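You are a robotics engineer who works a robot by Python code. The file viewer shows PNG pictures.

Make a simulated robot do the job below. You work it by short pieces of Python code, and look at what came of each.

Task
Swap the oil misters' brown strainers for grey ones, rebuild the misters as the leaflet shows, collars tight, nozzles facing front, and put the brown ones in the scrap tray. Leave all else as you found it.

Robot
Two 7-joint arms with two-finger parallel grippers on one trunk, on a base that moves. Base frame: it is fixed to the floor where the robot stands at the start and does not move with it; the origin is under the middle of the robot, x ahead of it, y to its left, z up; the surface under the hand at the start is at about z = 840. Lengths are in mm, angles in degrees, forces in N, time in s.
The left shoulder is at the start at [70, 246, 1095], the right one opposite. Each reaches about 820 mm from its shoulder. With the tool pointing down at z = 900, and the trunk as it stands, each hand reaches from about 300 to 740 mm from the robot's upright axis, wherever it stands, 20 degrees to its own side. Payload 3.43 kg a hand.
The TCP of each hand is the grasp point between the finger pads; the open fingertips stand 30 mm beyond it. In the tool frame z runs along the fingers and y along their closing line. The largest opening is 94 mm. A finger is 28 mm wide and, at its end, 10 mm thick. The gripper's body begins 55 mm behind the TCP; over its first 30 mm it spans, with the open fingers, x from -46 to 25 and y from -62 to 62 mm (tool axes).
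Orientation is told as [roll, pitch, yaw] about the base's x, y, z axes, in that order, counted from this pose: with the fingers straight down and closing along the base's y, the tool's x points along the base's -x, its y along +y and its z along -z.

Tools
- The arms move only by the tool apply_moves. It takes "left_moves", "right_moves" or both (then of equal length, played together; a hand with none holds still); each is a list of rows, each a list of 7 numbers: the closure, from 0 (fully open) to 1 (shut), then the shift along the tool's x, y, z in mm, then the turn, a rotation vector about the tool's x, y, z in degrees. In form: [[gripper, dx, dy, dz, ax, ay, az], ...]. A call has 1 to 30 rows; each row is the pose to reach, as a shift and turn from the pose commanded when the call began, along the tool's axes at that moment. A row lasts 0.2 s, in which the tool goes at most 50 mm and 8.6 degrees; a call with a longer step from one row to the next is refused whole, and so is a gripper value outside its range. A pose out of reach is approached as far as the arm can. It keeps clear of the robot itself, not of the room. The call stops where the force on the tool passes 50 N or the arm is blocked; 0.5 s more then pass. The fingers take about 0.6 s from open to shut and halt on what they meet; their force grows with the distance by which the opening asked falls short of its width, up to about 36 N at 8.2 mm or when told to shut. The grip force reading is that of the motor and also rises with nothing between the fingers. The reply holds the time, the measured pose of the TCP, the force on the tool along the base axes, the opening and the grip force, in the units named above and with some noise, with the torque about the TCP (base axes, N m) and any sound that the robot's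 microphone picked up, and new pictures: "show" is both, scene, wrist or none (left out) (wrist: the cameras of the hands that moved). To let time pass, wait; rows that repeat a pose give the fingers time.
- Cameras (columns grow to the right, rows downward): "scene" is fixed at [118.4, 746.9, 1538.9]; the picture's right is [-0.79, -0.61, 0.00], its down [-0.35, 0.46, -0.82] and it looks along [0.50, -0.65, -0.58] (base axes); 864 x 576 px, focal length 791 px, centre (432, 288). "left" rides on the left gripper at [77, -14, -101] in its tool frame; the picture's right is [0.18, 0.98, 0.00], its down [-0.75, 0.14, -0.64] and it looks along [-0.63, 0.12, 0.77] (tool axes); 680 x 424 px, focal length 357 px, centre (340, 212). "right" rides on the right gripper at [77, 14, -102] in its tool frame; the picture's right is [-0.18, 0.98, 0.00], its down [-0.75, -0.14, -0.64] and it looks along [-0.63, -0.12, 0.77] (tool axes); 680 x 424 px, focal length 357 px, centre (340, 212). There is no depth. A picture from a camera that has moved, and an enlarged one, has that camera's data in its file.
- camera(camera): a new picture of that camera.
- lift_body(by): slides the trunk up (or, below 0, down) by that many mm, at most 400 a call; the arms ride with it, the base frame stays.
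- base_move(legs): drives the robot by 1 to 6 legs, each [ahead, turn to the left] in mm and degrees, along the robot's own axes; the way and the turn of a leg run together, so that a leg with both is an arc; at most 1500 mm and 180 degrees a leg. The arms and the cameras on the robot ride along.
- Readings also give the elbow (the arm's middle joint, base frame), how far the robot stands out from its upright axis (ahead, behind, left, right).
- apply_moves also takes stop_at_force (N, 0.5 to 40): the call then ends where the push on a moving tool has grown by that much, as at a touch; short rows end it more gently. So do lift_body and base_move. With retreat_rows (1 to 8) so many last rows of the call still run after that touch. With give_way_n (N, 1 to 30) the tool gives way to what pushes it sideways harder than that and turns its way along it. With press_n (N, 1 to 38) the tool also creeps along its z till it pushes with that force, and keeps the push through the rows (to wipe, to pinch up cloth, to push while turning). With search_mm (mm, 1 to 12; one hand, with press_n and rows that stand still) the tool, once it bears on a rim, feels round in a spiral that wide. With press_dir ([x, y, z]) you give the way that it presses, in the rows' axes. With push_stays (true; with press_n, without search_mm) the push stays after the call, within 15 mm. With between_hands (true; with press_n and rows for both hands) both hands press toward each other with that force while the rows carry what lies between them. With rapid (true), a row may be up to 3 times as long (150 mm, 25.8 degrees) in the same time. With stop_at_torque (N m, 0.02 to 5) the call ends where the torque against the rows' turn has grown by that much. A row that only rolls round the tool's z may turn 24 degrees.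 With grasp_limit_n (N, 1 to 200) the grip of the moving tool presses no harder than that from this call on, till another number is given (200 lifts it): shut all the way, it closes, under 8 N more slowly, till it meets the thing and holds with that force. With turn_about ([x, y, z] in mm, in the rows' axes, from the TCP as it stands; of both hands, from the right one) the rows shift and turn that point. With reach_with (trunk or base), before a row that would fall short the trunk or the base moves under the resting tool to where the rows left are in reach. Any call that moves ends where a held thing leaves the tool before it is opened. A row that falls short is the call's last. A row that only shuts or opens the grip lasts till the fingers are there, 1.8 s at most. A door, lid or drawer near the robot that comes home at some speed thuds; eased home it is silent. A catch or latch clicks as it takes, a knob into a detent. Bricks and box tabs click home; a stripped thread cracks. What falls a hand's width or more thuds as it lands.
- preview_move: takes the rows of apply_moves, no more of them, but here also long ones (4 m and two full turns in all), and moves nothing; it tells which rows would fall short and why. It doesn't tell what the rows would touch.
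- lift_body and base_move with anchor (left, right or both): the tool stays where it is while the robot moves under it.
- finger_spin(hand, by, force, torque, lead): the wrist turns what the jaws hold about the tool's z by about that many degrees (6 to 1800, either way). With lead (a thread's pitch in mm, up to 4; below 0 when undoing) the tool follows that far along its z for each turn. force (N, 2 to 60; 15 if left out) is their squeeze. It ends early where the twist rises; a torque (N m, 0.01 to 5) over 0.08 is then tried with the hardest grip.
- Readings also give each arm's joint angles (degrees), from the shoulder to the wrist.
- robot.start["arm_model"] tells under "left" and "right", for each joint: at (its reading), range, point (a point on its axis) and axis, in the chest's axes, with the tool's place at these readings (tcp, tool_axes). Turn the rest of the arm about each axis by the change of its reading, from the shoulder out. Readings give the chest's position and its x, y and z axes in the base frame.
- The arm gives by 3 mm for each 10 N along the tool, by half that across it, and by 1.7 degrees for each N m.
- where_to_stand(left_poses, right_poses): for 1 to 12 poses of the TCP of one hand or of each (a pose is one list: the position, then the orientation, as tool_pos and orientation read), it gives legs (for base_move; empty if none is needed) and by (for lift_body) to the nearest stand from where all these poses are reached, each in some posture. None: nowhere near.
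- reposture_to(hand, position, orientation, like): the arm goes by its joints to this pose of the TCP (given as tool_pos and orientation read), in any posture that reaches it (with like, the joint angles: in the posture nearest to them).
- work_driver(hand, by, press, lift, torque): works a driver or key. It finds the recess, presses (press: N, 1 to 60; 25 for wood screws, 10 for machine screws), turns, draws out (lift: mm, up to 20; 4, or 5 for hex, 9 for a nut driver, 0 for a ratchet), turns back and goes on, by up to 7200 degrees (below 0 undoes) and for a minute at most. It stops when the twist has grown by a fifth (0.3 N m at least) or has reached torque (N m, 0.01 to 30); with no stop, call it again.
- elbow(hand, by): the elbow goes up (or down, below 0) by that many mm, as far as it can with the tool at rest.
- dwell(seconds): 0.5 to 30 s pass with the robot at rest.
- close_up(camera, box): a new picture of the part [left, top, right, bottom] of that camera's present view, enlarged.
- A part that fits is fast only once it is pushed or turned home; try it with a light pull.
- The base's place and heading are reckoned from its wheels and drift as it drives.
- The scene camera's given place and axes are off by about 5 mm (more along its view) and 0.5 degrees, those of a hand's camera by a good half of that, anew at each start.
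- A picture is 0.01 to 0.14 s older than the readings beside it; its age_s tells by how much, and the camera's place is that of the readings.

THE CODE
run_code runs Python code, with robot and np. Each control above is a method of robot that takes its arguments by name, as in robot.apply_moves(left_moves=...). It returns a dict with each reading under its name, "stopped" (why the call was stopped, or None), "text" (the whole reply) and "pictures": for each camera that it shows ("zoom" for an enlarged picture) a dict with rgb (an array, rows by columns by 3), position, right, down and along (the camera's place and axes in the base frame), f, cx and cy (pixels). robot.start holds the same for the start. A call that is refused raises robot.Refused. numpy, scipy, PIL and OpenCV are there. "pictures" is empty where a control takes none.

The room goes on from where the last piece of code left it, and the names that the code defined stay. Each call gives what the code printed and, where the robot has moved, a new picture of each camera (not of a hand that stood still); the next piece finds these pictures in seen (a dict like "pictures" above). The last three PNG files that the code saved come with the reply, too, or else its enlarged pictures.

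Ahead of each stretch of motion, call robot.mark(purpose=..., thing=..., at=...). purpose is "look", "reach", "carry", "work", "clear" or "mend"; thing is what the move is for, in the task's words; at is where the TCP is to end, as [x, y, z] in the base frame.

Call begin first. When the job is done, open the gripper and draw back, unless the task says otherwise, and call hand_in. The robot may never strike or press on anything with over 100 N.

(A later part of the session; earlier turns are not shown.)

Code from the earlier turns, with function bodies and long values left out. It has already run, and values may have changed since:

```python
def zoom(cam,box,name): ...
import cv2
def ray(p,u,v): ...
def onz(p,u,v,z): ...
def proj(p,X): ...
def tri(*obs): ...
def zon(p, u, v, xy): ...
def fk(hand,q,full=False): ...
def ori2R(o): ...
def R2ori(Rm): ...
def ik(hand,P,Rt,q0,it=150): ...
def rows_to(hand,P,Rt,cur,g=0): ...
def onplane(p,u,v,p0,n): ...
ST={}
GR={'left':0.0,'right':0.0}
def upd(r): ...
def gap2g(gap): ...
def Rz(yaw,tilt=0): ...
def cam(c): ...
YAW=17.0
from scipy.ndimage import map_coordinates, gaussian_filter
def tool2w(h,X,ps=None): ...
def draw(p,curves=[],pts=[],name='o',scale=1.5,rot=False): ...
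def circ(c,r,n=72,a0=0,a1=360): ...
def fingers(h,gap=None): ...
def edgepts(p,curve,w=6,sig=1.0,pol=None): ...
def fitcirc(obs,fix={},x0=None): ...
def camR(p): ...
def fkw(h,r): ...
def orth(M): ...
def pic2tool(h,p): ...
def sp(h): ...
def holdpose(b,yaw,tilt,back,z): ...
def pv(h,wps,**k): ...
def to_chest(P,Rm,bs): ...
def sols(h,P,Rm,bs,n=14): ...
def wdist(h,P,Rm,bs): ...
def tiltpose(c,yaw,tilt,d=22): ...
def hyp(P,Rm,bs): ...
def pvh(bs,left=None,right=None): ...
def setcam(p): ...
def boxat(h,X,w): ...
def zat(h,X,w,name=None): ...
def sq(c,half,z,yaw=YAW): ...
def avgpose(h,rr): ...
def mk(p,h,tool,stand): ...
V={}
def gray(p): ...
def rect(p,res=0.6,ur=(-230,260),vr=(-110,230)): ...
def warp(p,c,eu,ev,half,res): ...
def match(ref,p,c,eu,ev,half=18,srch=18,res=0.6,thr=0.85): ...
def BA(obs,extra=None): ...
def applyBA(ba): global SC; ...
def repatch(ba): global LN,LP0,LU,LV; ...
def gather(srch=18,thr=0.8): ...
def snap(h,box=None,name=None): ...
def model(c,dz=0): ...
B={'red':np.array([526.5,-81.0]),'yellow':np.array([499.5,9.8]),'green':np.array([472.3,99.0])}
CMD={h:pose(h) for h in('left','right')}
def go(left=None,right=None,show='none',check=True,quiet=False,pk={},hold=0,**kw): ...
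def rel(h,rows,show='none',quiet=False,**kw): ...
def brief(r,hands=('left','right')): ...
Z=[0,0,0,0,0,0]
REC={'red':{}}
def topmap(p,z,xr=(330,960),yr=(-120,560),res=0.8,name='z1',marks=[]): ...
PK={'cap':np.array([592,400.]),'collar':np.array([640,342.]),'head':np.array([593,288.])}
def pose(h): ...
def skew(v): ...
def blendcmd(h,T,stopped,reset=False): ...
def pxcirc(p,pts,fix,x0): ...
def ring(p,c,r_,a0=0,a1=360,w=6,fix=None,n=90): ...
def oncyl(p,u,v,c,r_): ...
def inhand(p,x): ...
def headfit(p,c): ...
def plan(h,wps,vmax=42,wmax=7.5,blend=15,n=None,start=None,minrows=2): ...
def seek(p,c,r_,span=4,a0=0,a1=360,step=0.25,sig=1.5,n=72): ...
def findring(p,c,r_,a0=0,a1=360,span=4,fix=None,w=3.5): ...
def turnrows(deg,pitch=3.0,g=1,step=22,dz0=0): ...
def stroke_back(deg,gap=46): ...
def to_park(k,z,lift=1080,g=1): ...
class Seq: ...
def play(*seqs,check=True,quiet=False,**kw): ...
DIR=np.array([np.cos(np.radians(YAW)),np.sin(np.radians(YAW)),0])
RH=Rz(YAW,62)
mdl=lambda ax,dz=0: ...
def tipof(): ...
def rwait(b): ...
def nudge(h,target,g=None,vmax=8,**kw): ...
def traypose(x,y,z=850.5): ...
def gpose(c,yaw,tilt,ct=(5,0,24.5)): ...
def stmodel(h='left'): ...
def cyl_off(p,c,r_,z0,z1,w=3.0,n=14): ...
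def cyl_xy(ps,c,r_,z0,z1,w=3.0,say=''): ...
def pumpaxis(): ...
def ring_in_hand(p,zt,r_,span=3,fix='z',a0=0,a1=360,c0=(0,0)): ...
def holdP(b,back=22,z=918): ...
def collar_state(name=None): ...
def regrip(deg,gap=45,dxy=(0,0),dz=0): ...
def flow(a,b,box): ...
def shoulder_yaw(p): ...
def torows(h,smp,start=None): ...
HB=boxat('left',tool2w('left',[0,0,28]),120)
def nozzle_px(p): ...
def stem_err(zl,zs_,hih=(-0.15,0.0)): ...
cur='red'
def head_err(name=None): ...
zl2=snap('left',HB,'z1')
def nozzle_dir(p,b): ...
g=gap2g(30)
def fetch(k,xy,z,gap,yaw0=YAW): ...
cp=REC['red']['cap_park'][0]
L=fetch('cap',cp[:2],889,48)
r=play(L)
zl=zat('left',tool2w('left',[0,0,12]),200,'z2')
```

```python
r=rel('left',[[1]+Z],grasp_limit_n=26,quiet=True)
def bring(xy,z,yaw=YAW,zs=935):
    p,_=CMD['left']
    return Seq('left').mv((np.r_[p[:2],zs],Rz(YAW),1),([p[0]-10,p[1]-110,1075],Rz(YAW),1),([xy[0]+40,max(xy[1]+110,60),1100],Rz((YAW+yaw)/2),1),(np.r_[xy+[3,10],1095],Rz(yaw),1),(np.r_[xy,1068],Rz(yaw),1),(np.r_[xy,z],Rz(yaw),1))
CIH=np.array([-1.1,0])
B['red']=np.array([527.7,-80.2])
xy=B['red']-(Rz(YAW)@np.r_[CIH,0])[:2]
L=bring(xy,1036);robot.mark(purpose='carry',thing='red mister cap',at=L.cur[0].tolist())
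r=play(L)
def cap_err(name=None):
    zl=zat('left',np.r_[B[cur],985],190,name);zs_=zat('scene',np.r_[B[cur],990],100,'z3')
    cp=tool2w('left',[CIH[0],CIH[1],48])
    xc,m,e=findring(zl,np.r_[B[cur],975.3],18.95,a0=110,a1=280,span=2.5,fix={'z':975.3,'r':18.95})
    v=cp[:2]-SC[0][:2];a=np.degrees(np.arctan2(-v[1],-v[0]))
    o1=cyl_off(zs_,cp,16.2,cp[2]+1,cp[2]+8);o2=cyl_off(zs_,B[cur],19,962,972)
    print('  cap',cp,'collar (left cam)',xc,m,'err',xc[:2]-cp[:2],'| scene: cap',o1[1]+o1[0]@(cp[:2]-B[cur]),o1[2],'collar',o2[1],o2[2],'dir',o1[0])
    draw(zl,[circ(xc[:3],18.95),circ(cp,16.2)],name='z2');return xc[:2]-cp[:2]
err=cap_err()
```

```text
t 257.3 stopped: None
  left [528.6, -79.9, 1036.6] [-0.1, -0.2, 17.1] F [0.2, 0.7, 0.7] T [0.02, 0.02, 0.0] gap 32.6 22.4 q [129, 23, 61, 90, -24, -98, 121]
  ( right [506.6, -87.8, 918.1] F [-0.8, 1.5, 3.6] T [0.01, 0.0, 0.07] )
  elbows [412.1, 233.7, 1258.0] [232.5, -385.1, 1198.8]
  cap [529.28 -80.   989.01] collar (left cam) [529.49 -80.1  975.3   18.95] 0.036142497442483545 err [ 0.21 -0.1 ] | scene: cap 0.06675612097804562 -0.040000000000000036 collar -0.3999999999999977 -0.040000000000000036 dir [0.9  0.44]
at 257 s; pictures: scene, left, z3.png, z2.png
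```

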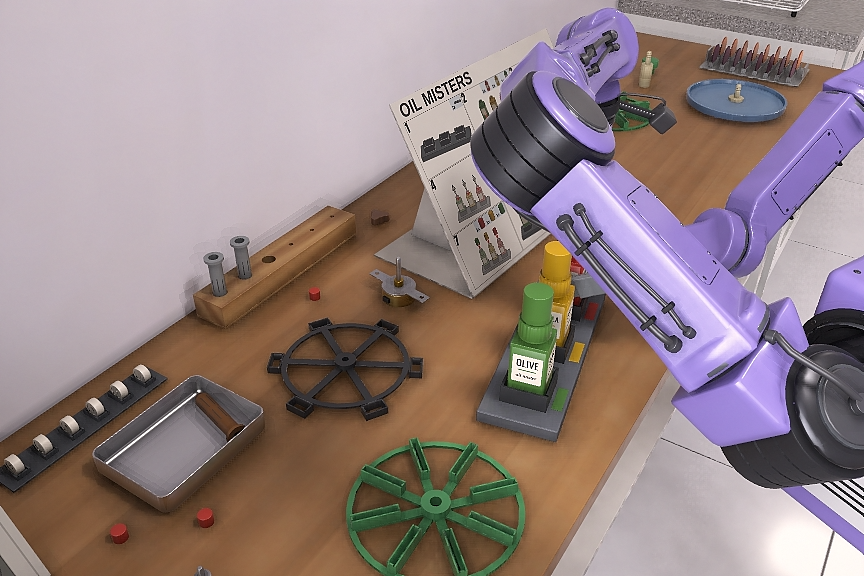

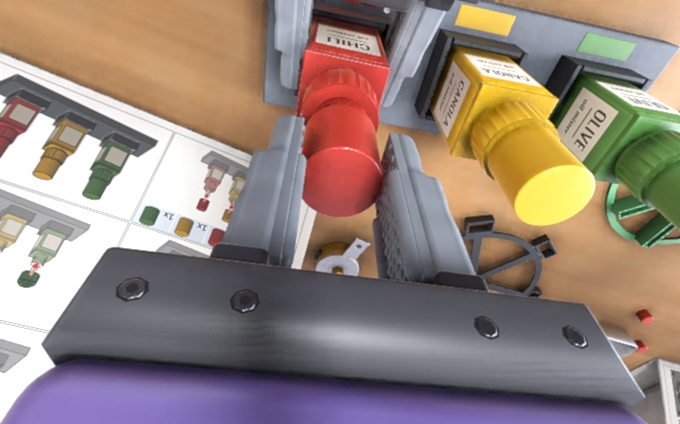

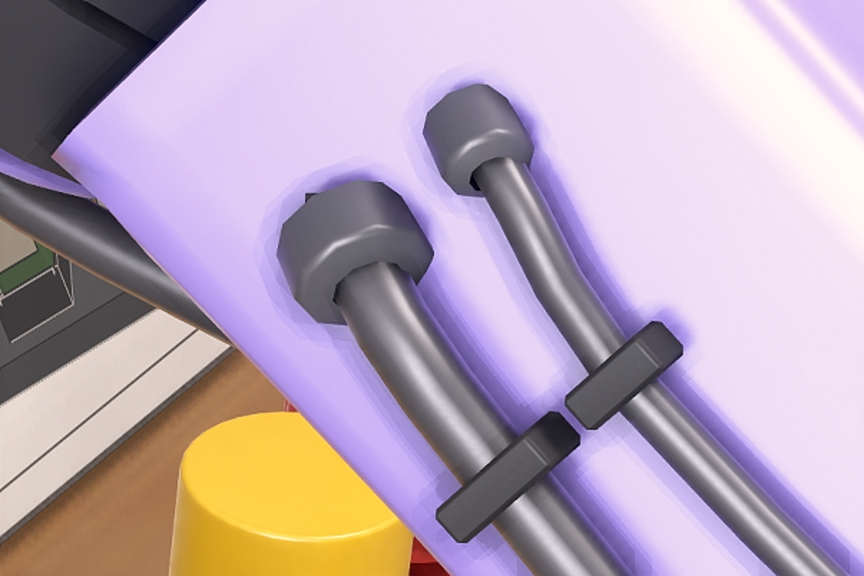

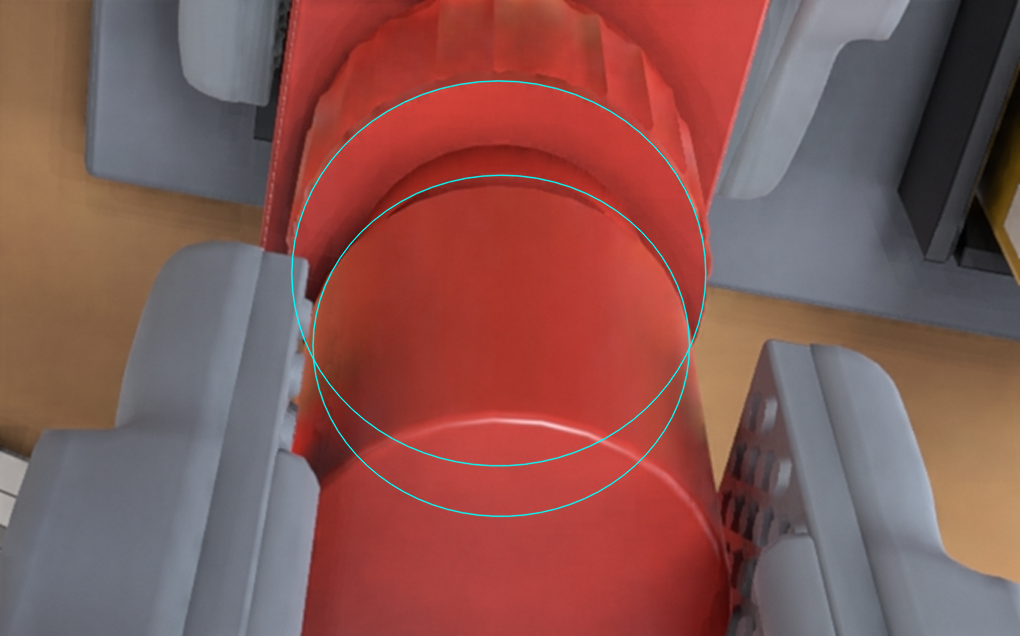

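```python
def cap_err(name='z2'):
    zl=zat('left',np.r_[B[cur],990],190)
    a,xt,mt=ring_in_hand(zl,10.3,16.2,span=2.5,a0=120,a1=275,c0=CIH)
    xb,m,e=findring(zl,np.r_[B[cur],975.3],13.5,a0=160,a1=250,span=2.5,fix={'z':975.3,'r':13.5})
    cp=tool2w('left',[a[0],a[1],42]);print('  cap in hand',a,xt[3],mt,'boss base',xb,m,'err',xb[:2]-cp[:2])
    draw(zl,[circ(xb[:3],13.5),circ(xt[:3],xt[3])],name=name);return xb[:2]-cp[:2]
err=cap_err()
e=CMD['left'][1].T@np.r_[np.clip(err,-1.5,1.5),0];print(e)
```

```text
cap in hand [-2.38 -0.07 10.3 ] 16.539812450028542 0.03979089959171134 boss base [529.58 -80.05 975.3   13.5 ] 0.022918900554495636 err [-0.92 -0.37]
[ 0.99 -0.08 -0.  ]
at 257 s; pictures: z2.png
```

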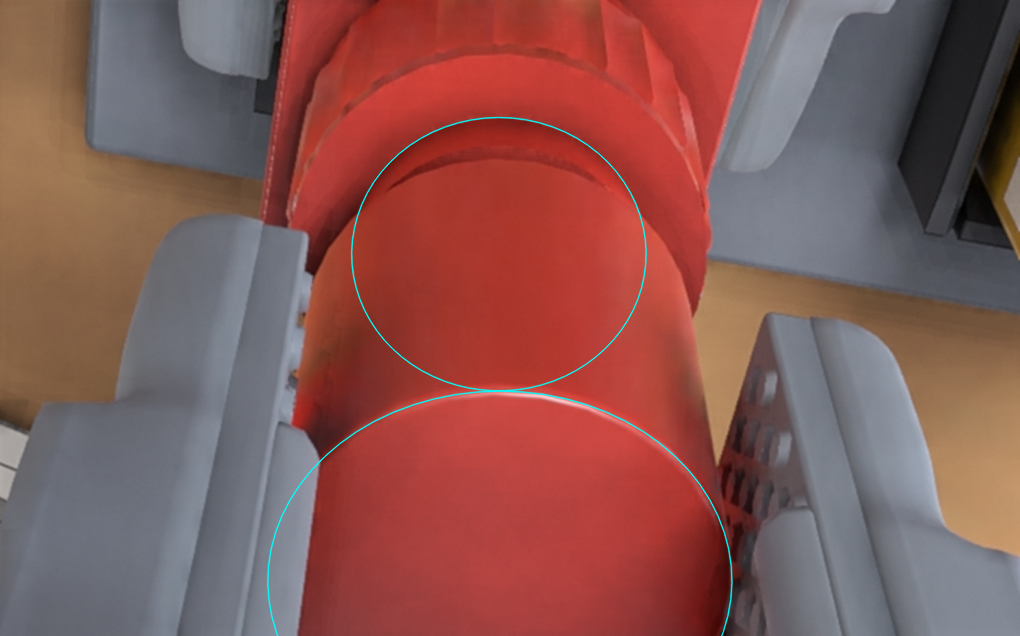

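```python
robot.mark(purpose='work',thing='red mister cap',at=[*B['red'],1024])
r=rel('left',[[1,0.9*min(1,d/3),0,d,0,0,0] for d in np.arange(2,22.1,2)],stop_at_force=17);brief(r,['right'])
zl=zat('left',np.r_[B[cur],985],190,'z1')
```

```text
t 260.1 stopped: stopped in row 11 (left hand): the force on the tool changed by as much as was asked; the commanded pose now lies on the row's line, as far along as the tool got
  left [526.3, -80.9, 1025.1] [-0.2, -0.2, 17.1] F [-2.1, -0.6, 2.2] T [-0.02, 0.03, 0.01] gap 32.6 21.7 q [129, 23, 60, 90, -26, -95, 120]
  ( right [506.6, -87.8, 918.2] F [0.8, 1.0, 2.1] T [0.01, 0.08, 0.03] )
  | heard: snap
  | stopped in row 11 (left hand): the force on the tool changed by as much as was asked; the commanded pose now lies on the row's line, as far along as the tool got
t 260.1 stopped: stopped in row 11 (left hand): the force on the tool changed by as much as was asked; the commanded pose now lies on the row's line, as far along as the tool got
  ( left [526.3, -80.9, 1025.1] F [-2.1, -0.6, 2.2] T [-0.02, 0.03, 0.01] )
  right [506.6, -87.8, 918.2] [-0.1, -61.9, 16.3] F [0.8, 1.0, 2.1] T [0.01, 0.08, 0.03] gap 49.4 35.9 q [115, 16, 54, 119, -148, -55, 129]
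  | heard: snap
  | stopped in row 11 (left hand): the force on the tool changed by as much as was asked; the commanded pose now lies on the row's line, as far along as the tool got
at 260 s; pictures: scene, left, z1.png
```

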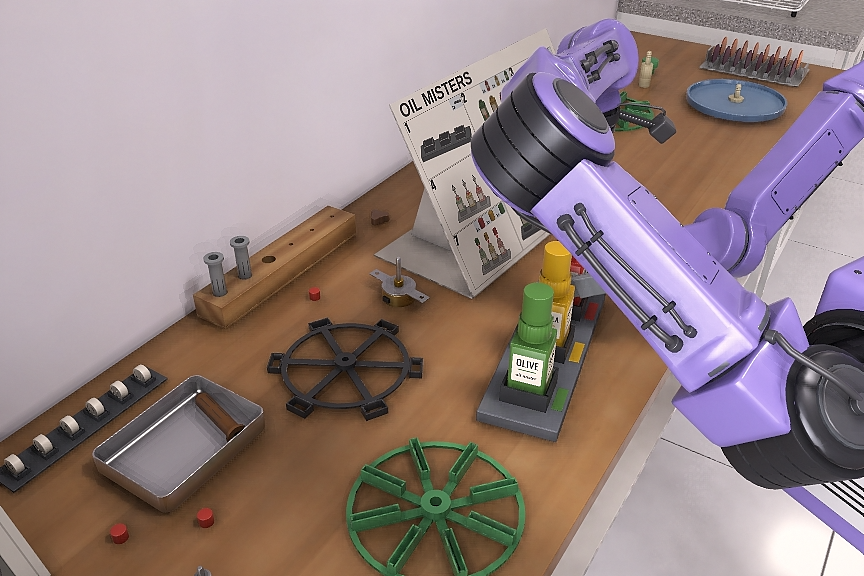

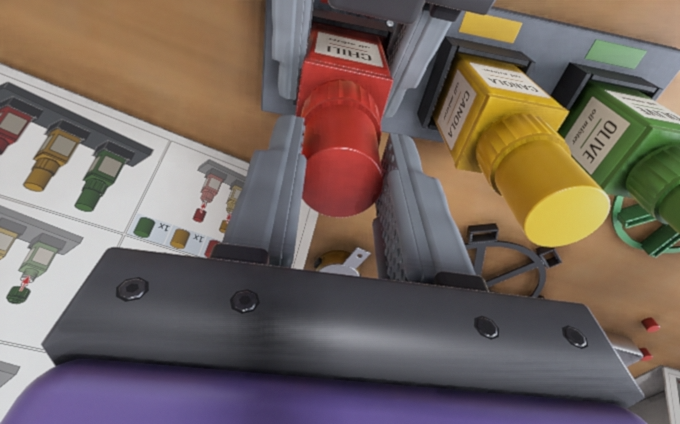

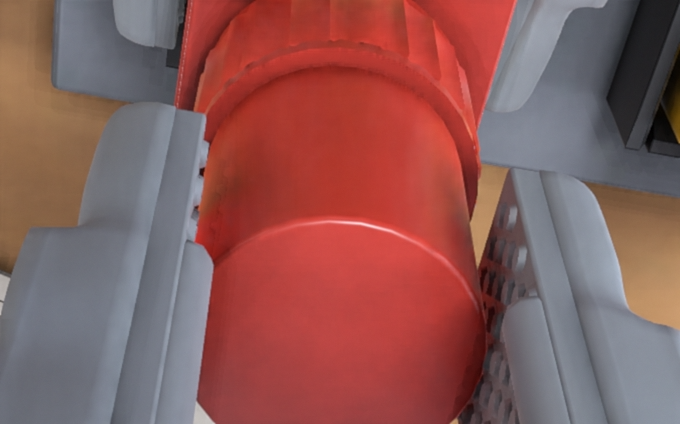

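```python
def lightpull(d=2.4):
    box=boxat('left',tool2w('left',[0,0,45]),170);a=snap('left',box)
    r=rel('left',[[1,0,0,-d/2,0,0,0]]+[[1,0,0,-d,0,0,0]]*3,quiet=True);b=snap('left',box)
    print('  pull',r.get('left_mean force'),'right',r['right_force'],[l for l in r['text'].split('\n') if 'heard' in l],'shift',flow(a,b,(270,130,410,230)));return r
r=lightpull()
zy=zat('left',np.r_[B['yellow'],1010],170);xy_,m,e=findring(zy,np.r_[B['yellow'],1014.6],16.2,span=5);print('yellow',xy_,m)
zs_=zat('scene',np.r_[B['yellow'],990],144)
for b in('yellow','green'):
    print(b,findring(setcam(dict(V['L9'])),np.r_[B[b],1014.6],16.2,span=5,w=2.5)[:2])
for b in('yellow','green'):
    print(b,'scene',findring(zs_,np.r_[B[b],1014.6],16.2,span=5)[:2])
```

```text
pull [-0.27, -0.58, -1.82] right [-0.5, 1.6, 3.5] [] shift (0.988, array([-0.36,  0.34], dtype=float32))
yellow [ 499.8    10.77 1014.6    16.35] 0.09748849932973869
yellow (array([ 498.83,   10.09, 1014.6 ,   16.48]), 0.017270549325580475)
green (array([ 476.01,  100.62, 1014.6 ,   16.34]), 0.612611529948019)
yellow scene (array([ 499.05,   13.08, 1014.6 ,   16.59]), 0.187821397364333)
green scene (array([ 471.42,  103.06, 1014.6 ,   16.5 ]), 0.07745028036710977)
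at 261 s; pictures: scene, 444_zoom.png, 446_zoom.png, 448_zoom.png
```

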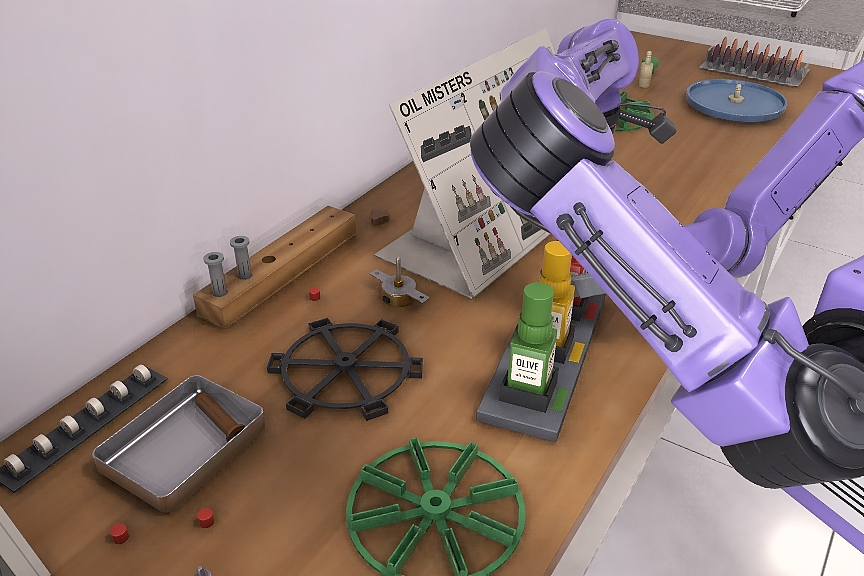

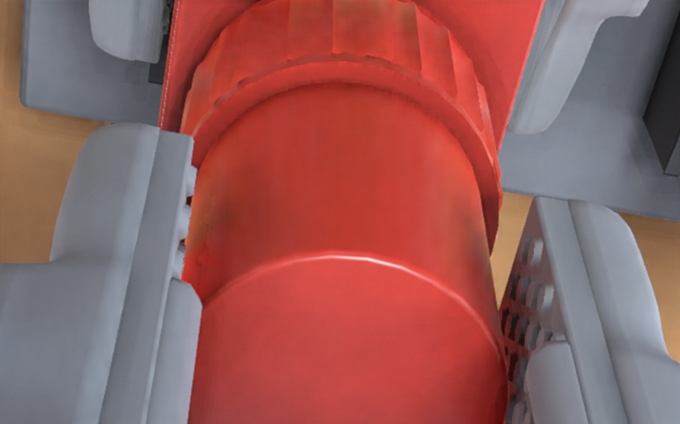

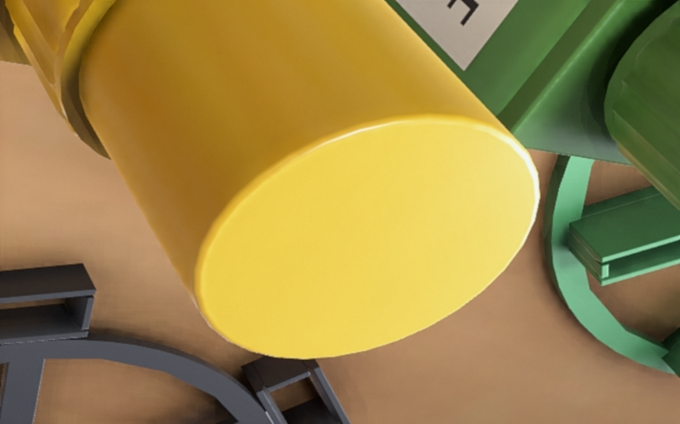

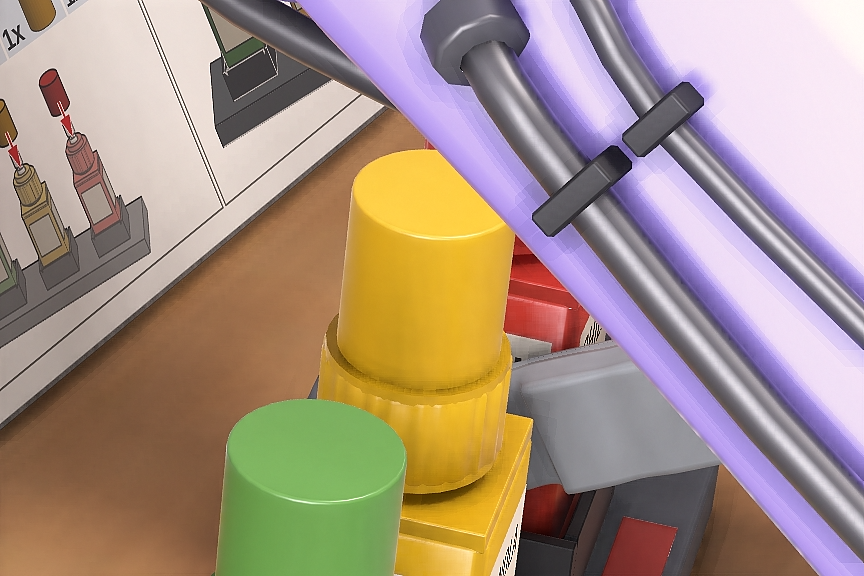

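```python
def move_on(a,b):
    p,_=CMD['left'];q,_=CMD['right'];gl=gap2g(48);gr=gap2g(63)
    L=Seq('left').grip(gl,3).mv((np.r_[p[:2],1066],Rz(YAW),gl),(np.r_[B[b],1068],Rz(YAW),gl),(np.r_[B[b],1025],Rz(YAW),gl),vmax=26,blend=10)
    R=Seq('right').grip(gr,3).mv((holdP(a,72,922),RH,gr),(holdP(b,72,922),RH,gr),(holdP(b,22,917.5),RH,gap2g(61)),vmax=26,blend=8)
    return L,R
B['yellow']=np.array([499.7,10.8]);B['green']=np.array([472.0,101.5]);cur='yellow';REC[cur]={}
L,R=move_on('red','yellow');robot.mark(purpose='reach',thing='yellow mister bottle and cap',at=L.cur[0].tolist())
r=play(L,R)
def arrive_check():
    zl=zat('left',np.r_[B[cur],1000],240);zr=zat('right',np.r_[B[cur]-22*DIR[:2],915],400)
    a,x,m=ring_in_hand(zl,pose('left')[0][2]-1014.6,16.3,span=4);print('  cap in hand',a,x,m)
    o=cyl_off(zr,np.r_[B[cur],0]-22*DIR,21.5,895,940,w=4);print('  bottle sideways in right cam',o, 'right pose',pose('right')[0]-holdP(cur))
    draw(zl,[circ(x[:3],x[3])],name='z1');draw(zr,[sq(B[cur],22,949),sq(B[cur],22,882)]+fingers('right'),name='z2');return a,x
a,x=arrive_check()
```

```text
t 264.3 stopped: None
  left [500.6, 10.4, 1023.4] [0.1, -0.1, 16.9] F [0.6, 0.3, 0.0] T [0.02, -0.04, -0.01] gap 47.8 0.0 q [136, 41, 57, 110, -29, -97, 122]
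  right [482.1, 4.3, 916.1] [-0.3, -61.8, 16.6] F [0.5, 0.7, -0.5] T [-0.01, -0.05, -0.01] gap 61.4 0.1 q [111, 3, 62, 116, -137, -69, 132]
  elbows [389.9, 323.2, 1254.1] [268.2, -324.2, 1182.6]
  cap in hand [0.64 0.5  9.65] [ 499.44   10.69 1014.6    16.25] 0.07505794571675217
  bottle sideways in right cam (array([-0.17,  0.99]), np.float64(1.1600000000000046), np.float64(0.3200000000000003)) right pose [ 2.83  0.12 -1.37]
at 264 s; pictures: scene, right, left, z1.png, z2.png
```

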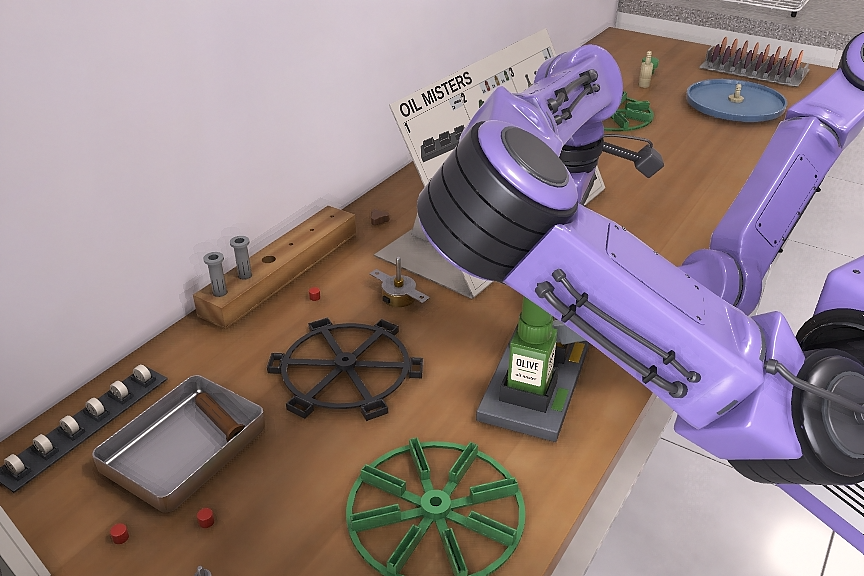

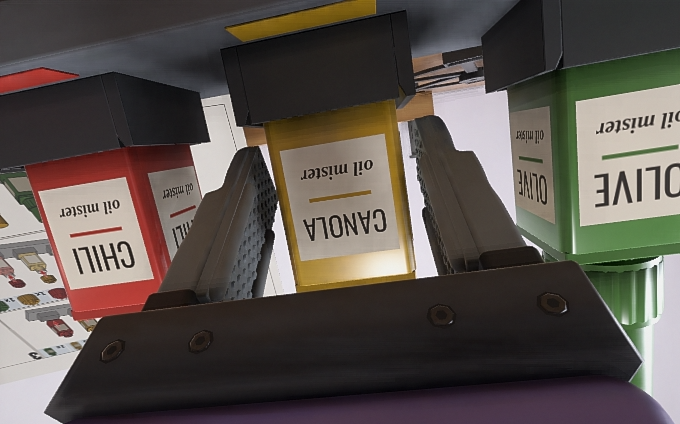

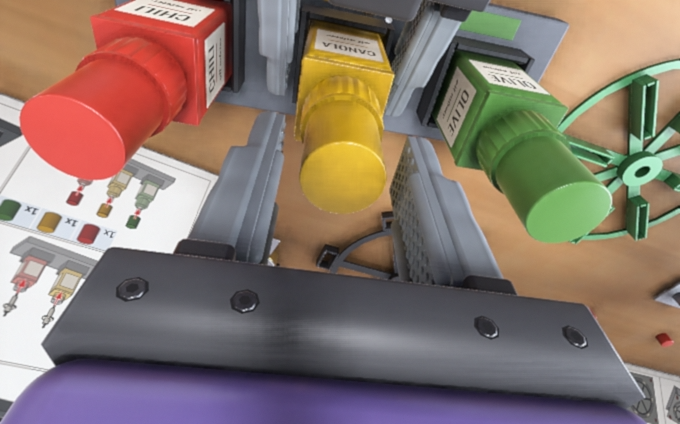

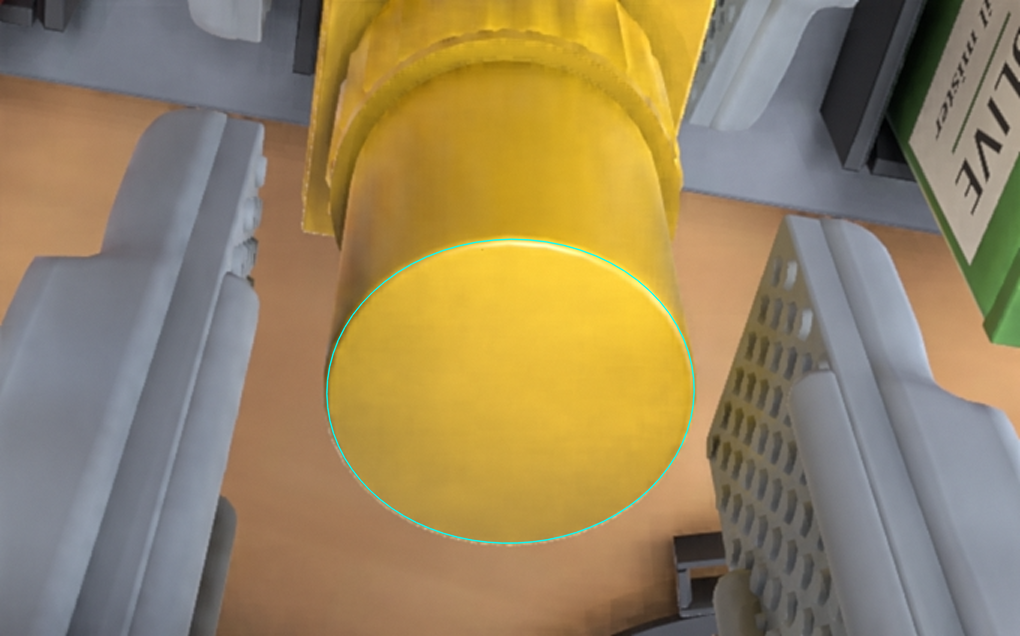

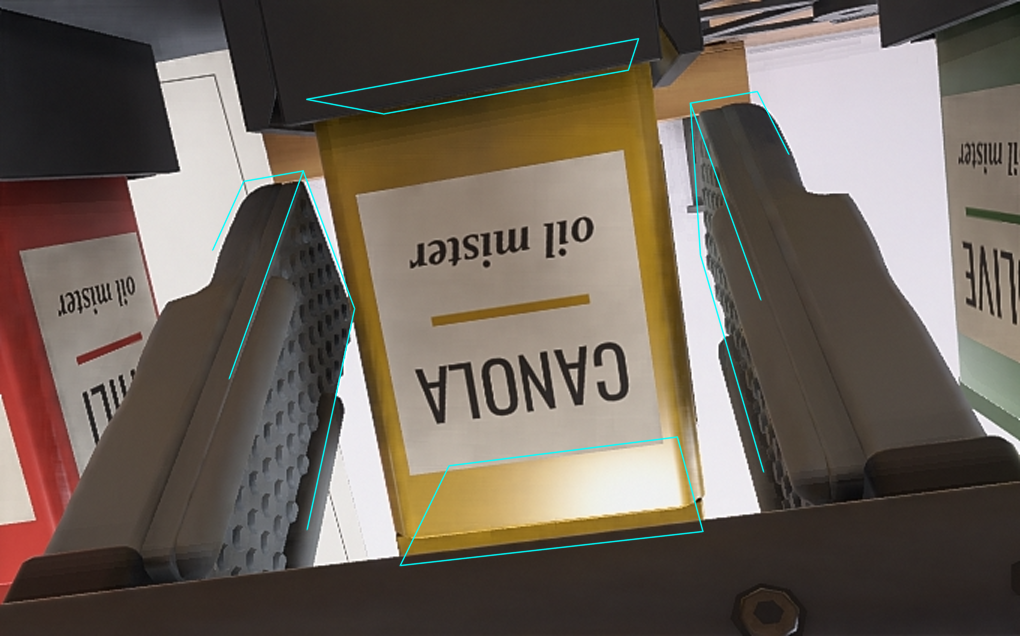

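```python
def park_seq(k,z,lift=1080,yaw0=YAW):
    p,_=CMD['left']
    via=[p[0]+55,max(p[1]+120,120),lift+5] if p[1]<60 else [p[0]+70,p[1]+100,lift-10]
    return Seq('left').mv((np.r_[p[:2],lift],Rz(yaw0),1),(via,Rz(YAW),1),(np.r_[PK[k]+[0,-20],985],Rz(YAW),1),(np.r_[PK[k],z+40],Rz(YAW),1),(np.r_[PK[k],z],Rz(YAW),1))
def cap_off():
    robot.mark(purpose='work',thing=cur+' mister cap',at=[*B[cur],1040])
    r=rel('both',[[[1]+Z],[[1]+Z]]);REC[cur]['hold']=pose('right');REC[cur]['cap']=pose('left')
    r=rel('left',[[1,0,0,-d,0,0,0] for d in(4,8,12,16)],stop_at_force=30)
    if r['stopped'] or 'pop' not in r['text']: raise Exception('cap?')
    z=REC[cur]['cap'][0][2]-136.4+0.3
    robot.mark(purpose='carry',thing=cur+' mister cap',at=[*PK['cap'],z])
    r=play(park_seq('cap',z));REC[cur]['cap_park']=pose('left')
cap_off()
```

```text
t 265.5 stopped: None
  left [500.4, 10.2, 1023.3] [0.2, -0.2, 16.9] F [2.0, 1.1, 0.9] T [0.05, -0.02, 0.0] gap 32.8 21.1 q [136, 41, 57, 110, -29, -97, 122]
  right [482.2, 4.1, 916.0] [-0.3, -62.0, 16.5] F [-1.0, 0.6, -0.3] T [0.02, -0.05, 0.02] gap 49.8 35.9 q [110, 3, 61, 116, -137, -69, 132]
t 266.8 stopped: None
  left [499.5, 10.4, 1040.6] [0.1, 0.0, 16.9] F [-0.5, 0.4, -0.5] T [0.01, 0.03, 0.0] gap 32.8 21.7 q [138, 40, 57, 108, -26, -99, 122]
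  | heard: pop
t 270.4 stopped: None
  left [593.3, 399.0, 887.6] [0.0, 0.0, 17.0] F [0.9, 1.0, 2.3] T [0.05, -0.06, -0.02] gap 32.8 21.3 q [148, 100, 37, 98, -59, -116, 77]
  elbows [271.5, 493.0, 1053.7] [270.4, -321.0, 1189.9]
at 270 s; pictures: scene, right, left
```

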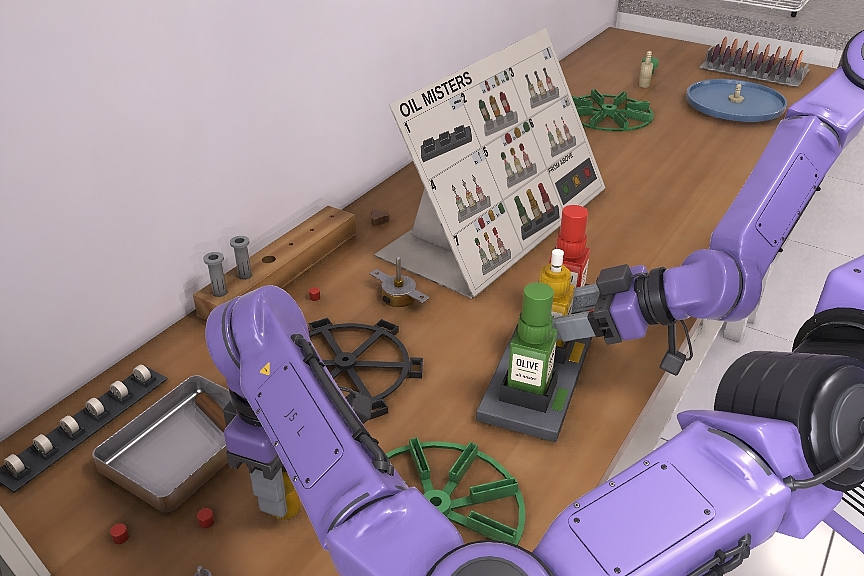

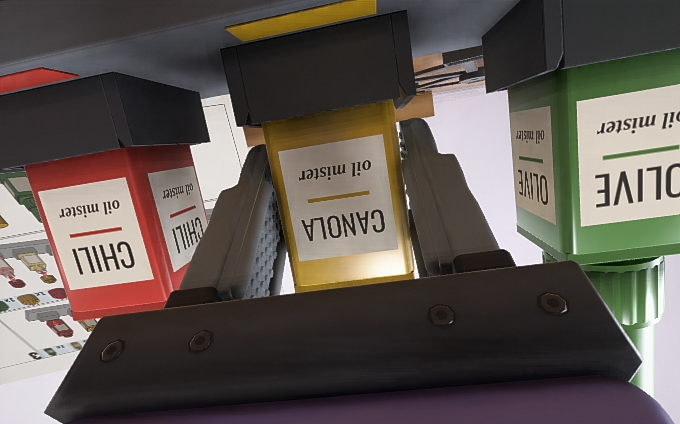

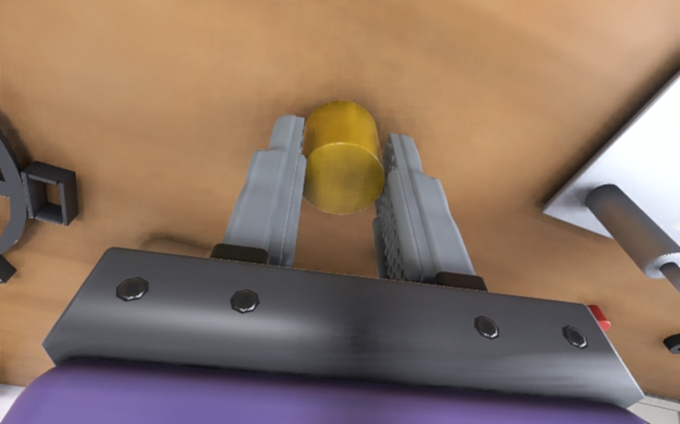

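```python
def back_seq(xy,z,gap_rel,gap,yaw=YAW,zs=945,**k):
    p,_=CMD['left'];g=gap2g(gap_rel);g2=gap2g(gap)
    return Seq('left').grip(g,2).mv((np.r_[p[:2],zs],Rz(YAW),g),([p[0]-10,p[1]-100,1060],Rz(YAW+(yaw-YAW)*.25),g2),([xy[0]+55,xy[1]+100,1090],Rz(YAW+(yaw-YAW)*.6),g2),(np.r_[xy+[4,10],1085],Rz(YAW+(yaw-YAW)*.93),g2),(np.r_[xy,1058],Rz(yaw),g2),(np.r_[xy,z],Rz(yaw),g2),**k)
B[cur]=np.array([499.6,10.7])
L=back_seq(B[cur],1029,46,27);robot.mark(purpose='reach',thing=cur+' mister spray head',at=L.cur[0].tolist())
r=play(L)
zl=zat('left',np.r_[B[cur],1000],120,'z1');nozzle_dir(zl,cur);a,x,m=ring_in_hand(zl,pose('left')[0][2]-1008.3,6.9);print(a,x,m)
```

```text
t 274.7 stopped: None
  left [499.5, 11.7, 1028.6] [0.1, -0.1, 17.1] F [-0.6, -0.1, 0.1] T [0.0, 0.0, -0.02] gap 26.8 0.0 q [136, 42, 58, 110, -29, -99, 123]
  elbows [392.6, 326.3, 1249.4] [266.2, -318.9, 1186.8]
  head top [ 500.27   10.18 1008.3     6.91] nozzle [ 493.34    7.89 1004.73] faces 198.3 (front is 197)
[-0.26 -1.71 20.15] [ 500.27   10.18 1008.3     6.92] 0.026982626157836087
at 275 s; pictures: scene, left, z1.png
```

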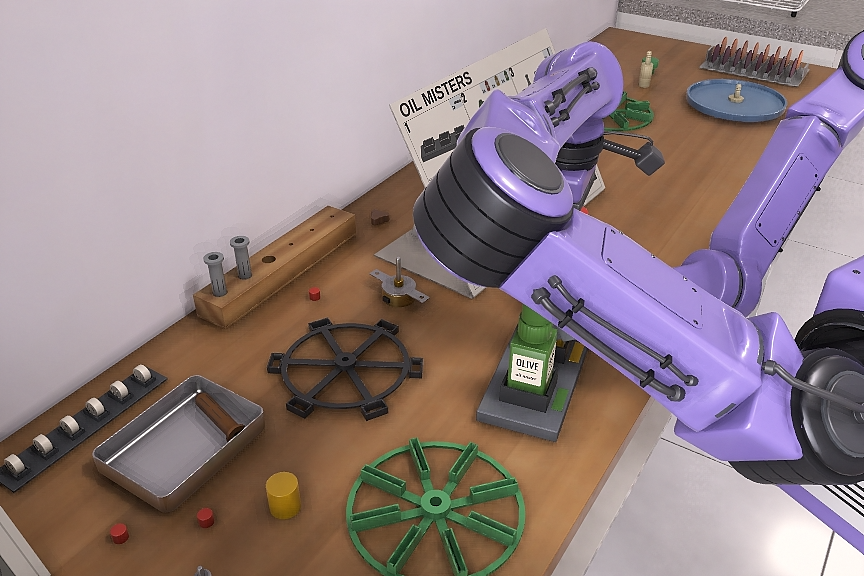

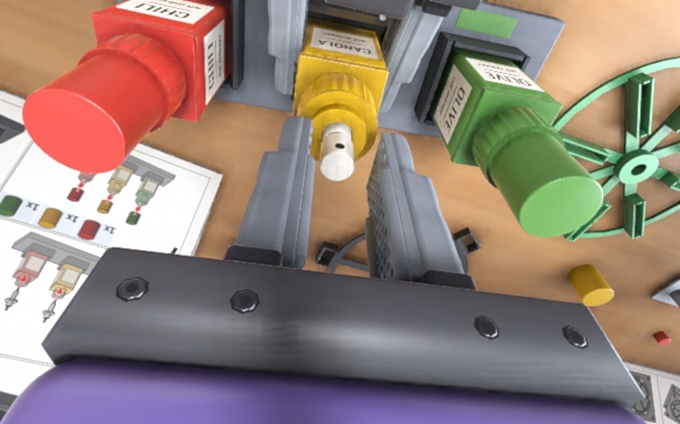

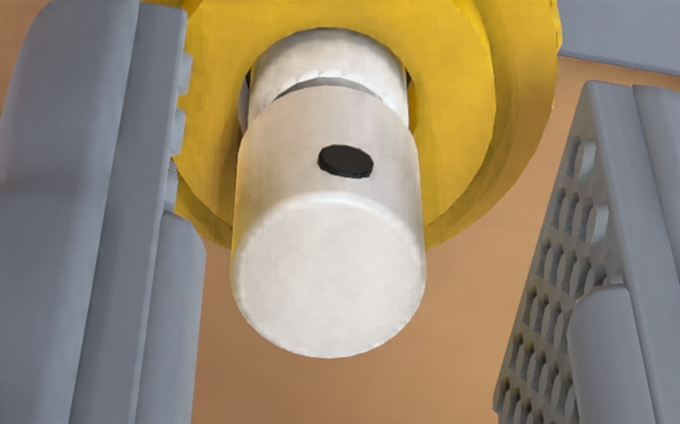

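```python
def head_off(a):
    robot.mark(purpose='work',thing=cur+' mister spray head',at=[*B[cur],1044])
    dx,dy=0.8*a[0],0.8*a[1]
    r=rel('left',[[gap2g(20),dx,dy,0,0,0,0],[1,dx,dy,0,0,0,0]],grasp_limit_n=24);REC[cur]['head']=pose('left');REC[cur]['headpic']=snap('left',HB);print(nozzle_px(REC[cur]['headpic']))
    r=rel('left',[[1,0,0,-d,0,0,0] for d in(4,8,12,15)],stop_at_force=25)
    if r['stopped'] or 'pop' not in r['text']: raise Exception('head?')
    z=878.2+(a[2]-20.3)
    robot.mark(purpose='carry',thing=cur+' mister spray head',at=[*PK['head'],z])
    r=play(park_seq('head',z+3.5,lift=1075))
    r=rel('left',[[1,0,0,d,0,0,0] for d in(1.5,3,4.5,6,7.5)],stop_at_force=2.5);REC[cur]['head_park']=pose('left')
    print(nozzle_px(snap('left',HB,'z1')))
head_off(a)
```

```text
t 275.9 stopped: None
  left [499.7, 10.6, 1028.2] [0.1, 0.0, 17.1] F [0.5, -1.0, -0.2] T [0.02, 0.04, -0.02] gap 13.1 23.2 q [136, 42, 59, 110, -28, -98, 123]
[array([355.18, 163.39])]
t 277.3 stopped: None
  left [499.1, 9.2, 1044.4] [0.1, -0.1, 17.1] F [1.2, -0.2, 0.6] T [0.0, 0.02, -0.02] gap 13.1 23.0 q [138, 41, 59, 108, -26, -100, 123]
  | heard: pop
t 280.4 stopped: None
  left [594.3, 288.5, 881.0] [0.1, -0.1, 17.1] F [0.3, -0.5, 0.7] T [-0.02, -0.01, 0.01] gap 13.1 21.9 q [134, 84, 40, 105, -57, -100, 87]
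  elbows [317.8, 474.9, 1114.8] [268.0, -322.5, 1188.6]
t 282.2 stopped: stopped in row 5 (left hand): the force on the tool changed by as much as was asked; the commanded pose now lies on the row's line, as far along as the tool got
  left [593.7, 288.1, 877.4] [0.1, 0.0, 17.1] F [-0.6, -0.3, 0.9] T [-0.02, 0.0, 0.01] gap 13.1 23.0 q [133, 84, 40, 105, -58, -98, 86]
  | stopped in row 5 (left hand): the force on the tool changed by as much as was asked; the commanded pose now lies on the row's line, as far along as the tool got
[array([355.02, 164.02])]
at 282 s; pictures: scene, left, z1.png
```

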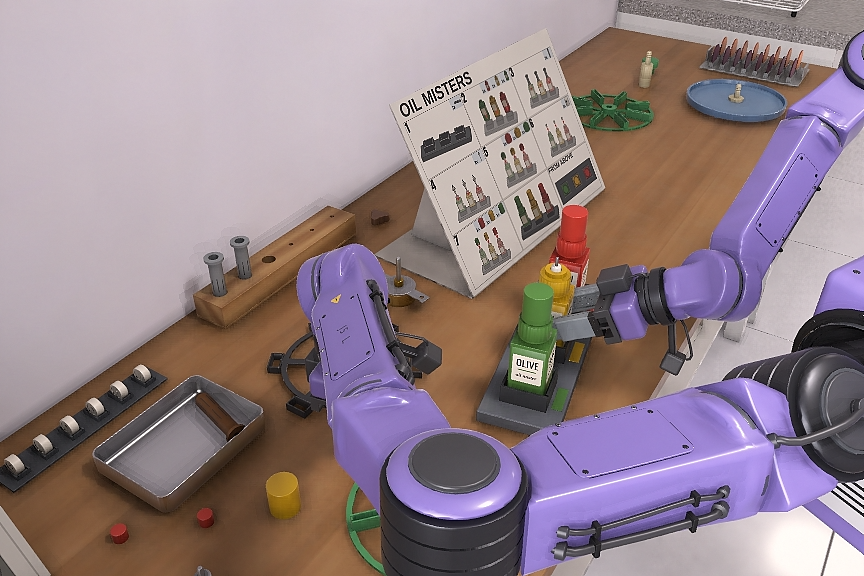

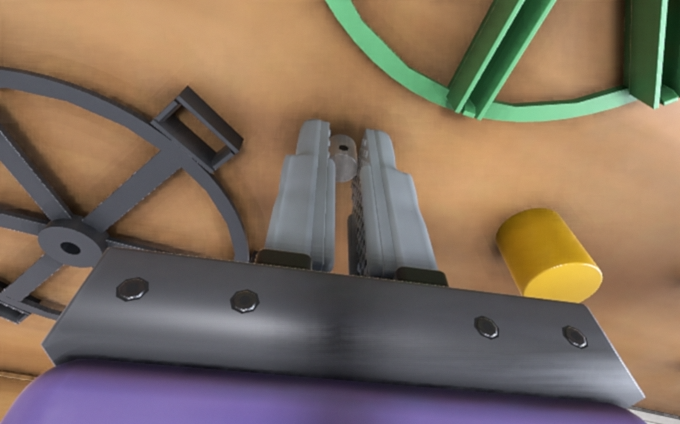

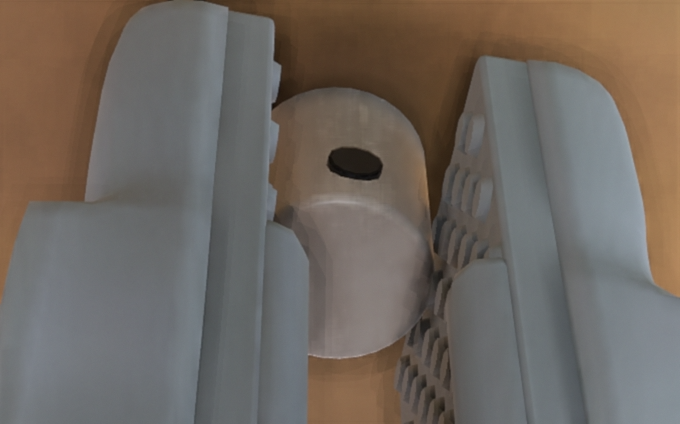

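```python
YC=-140
def collar_seq():
    p,_=CMD['left'];g=gap2g(26);g2=gap2g(50);xy=B[cur]
    return Seq('left').grip(g,2).mv((np.r_[p[:2],925],Rz(YAW-5),g),([p[0]-10,p[1]-60,1050],Rz(-25),g2),([xy[0]+50,xy[1]+80,1090],Rz(-75),g2),(np.r_[xy+[3,6],1080],Rz(YC+22),g2),(np.r_[xy,1040],Rz(YC+4),g2),(np.r_[xy,988],Rz(YC),gap2g(47)),wmax=8.3)
B[cur]=np.array([499.8,10.4])
L=collar_seq();print(len(L.smp));robot.mark(purpose='reach',thing=cur+' mister collar',at=L.cur[0].tolist())
r=play(L)
def boss(name='z1',z=None):
    zl=zat('left',tool2w('left',[0,0,8]),180);zt=7.0 if z is None else pose('left')[0][2]-z
    a,x,m=ring_in_hand(zl,zt,13.5,fix='r' if z is None else 'z',span=3.5);draw(zl,[circ(x[:3],x[3])],name=name,scale=1);print('  boss in hand',a,'at',x,round(m,3),'elbow',ST['left_elbow']);return a,x
a,x=boss(z=981.3)
```

```text
25
t 288.1 stopped: None
  left [499.7, 11.4, 985.3] [-0.1, 0.1, -140.2] F [-0.2, 0.3, 0.3] T [0.03, 0.02, 0.0] gap 47.1 0.1 q [110, 48, 81, 112, -39, -111, -21]
  elbows [430.8, 339.3, 1165.6] [268.0, -322.5, 1188.6]
  boss in hand [ 0.73 -0.05  4.33] at [500.04  11.28 981.3   13.51] 0.029 elbow [430.8, 339.3, 1165.6]
at 288 s; pictures: scene, left, z1.png
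```

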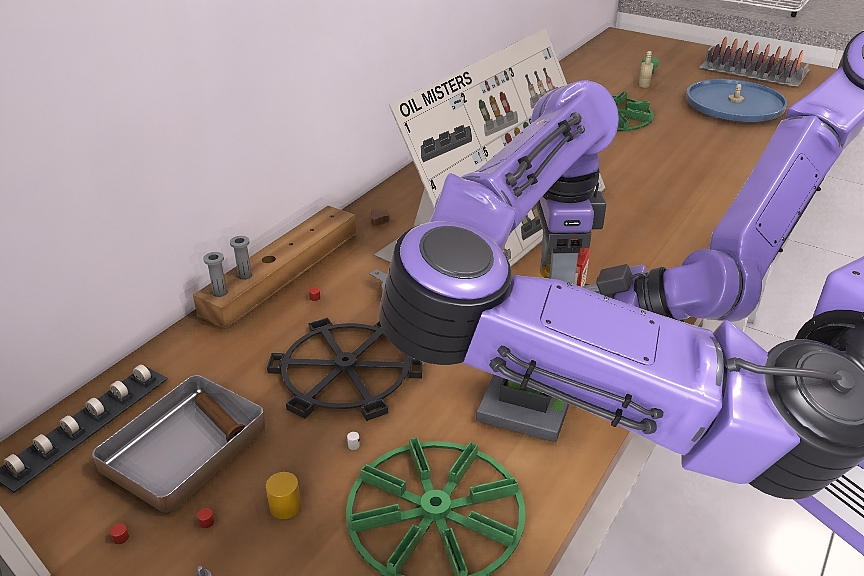

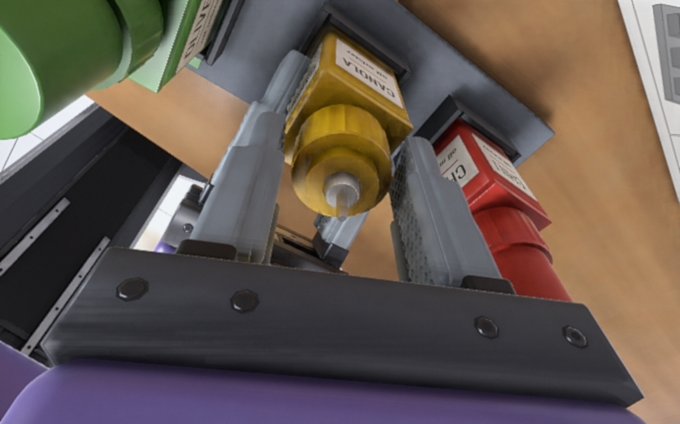

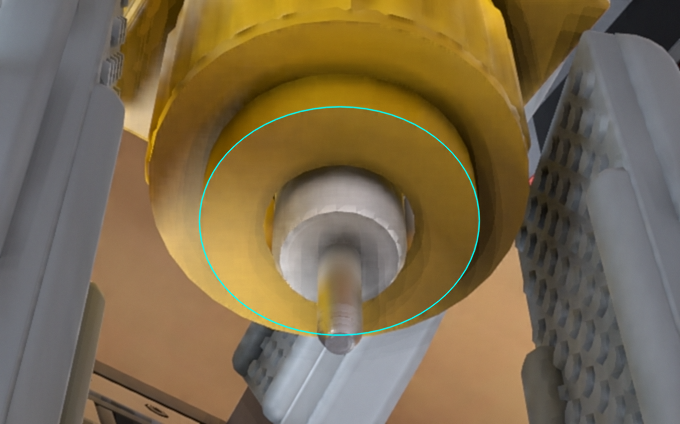

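```python
robot.mark(purpose='work',thing=cur+' mister collar',at=[*B[cur],997])
r=rel('left',[[gap2g(42),0.6,0,-2,0,0,0],[1,0.6,0,-2,0,0,0]],grasp_limit_n=200)
tot=0;peak=0
for i in range(6):
    r=rel('left',[[1,0,0,0,0,0,-1.5],[1,0,0,0,0,0,-3]],quiet=True);tot+=3;tq=r['left_ft_torque'][2]
    print(tot,r['left_orientation'][2],tq,r['right_ft_torque'][2],r['left_force'])
    if abs(tq)<peak-0.08: break
    peak=max(peak,abs(tq))
```

```text
t 289.1 stopped: None
  left [500.4, 9.2, 987.2] [-0.1, 0.0, -140.2] F [-1.5, -1.3, 0.0] T [-0.03, 0.0, -0.02] gap 36.4 35.4 q [110, 48, 81, 112, -39, -111, -21]
  ( right [482.5, 4.8, 916.9] F [0.4, -0.3, 3.4] T [-0.01, 0.06, 0.02] )
3 -137.3 -0.12 0.07 [-1.3, 0.1, 0.8]
6 -134.4 -0.08 0.05 [-1.0, -0.7, -0.9]
9 -131.2 -0.02 0.05 [-1.8, -1.5, -1.2]
at 292 s; pictures: scene, left
```

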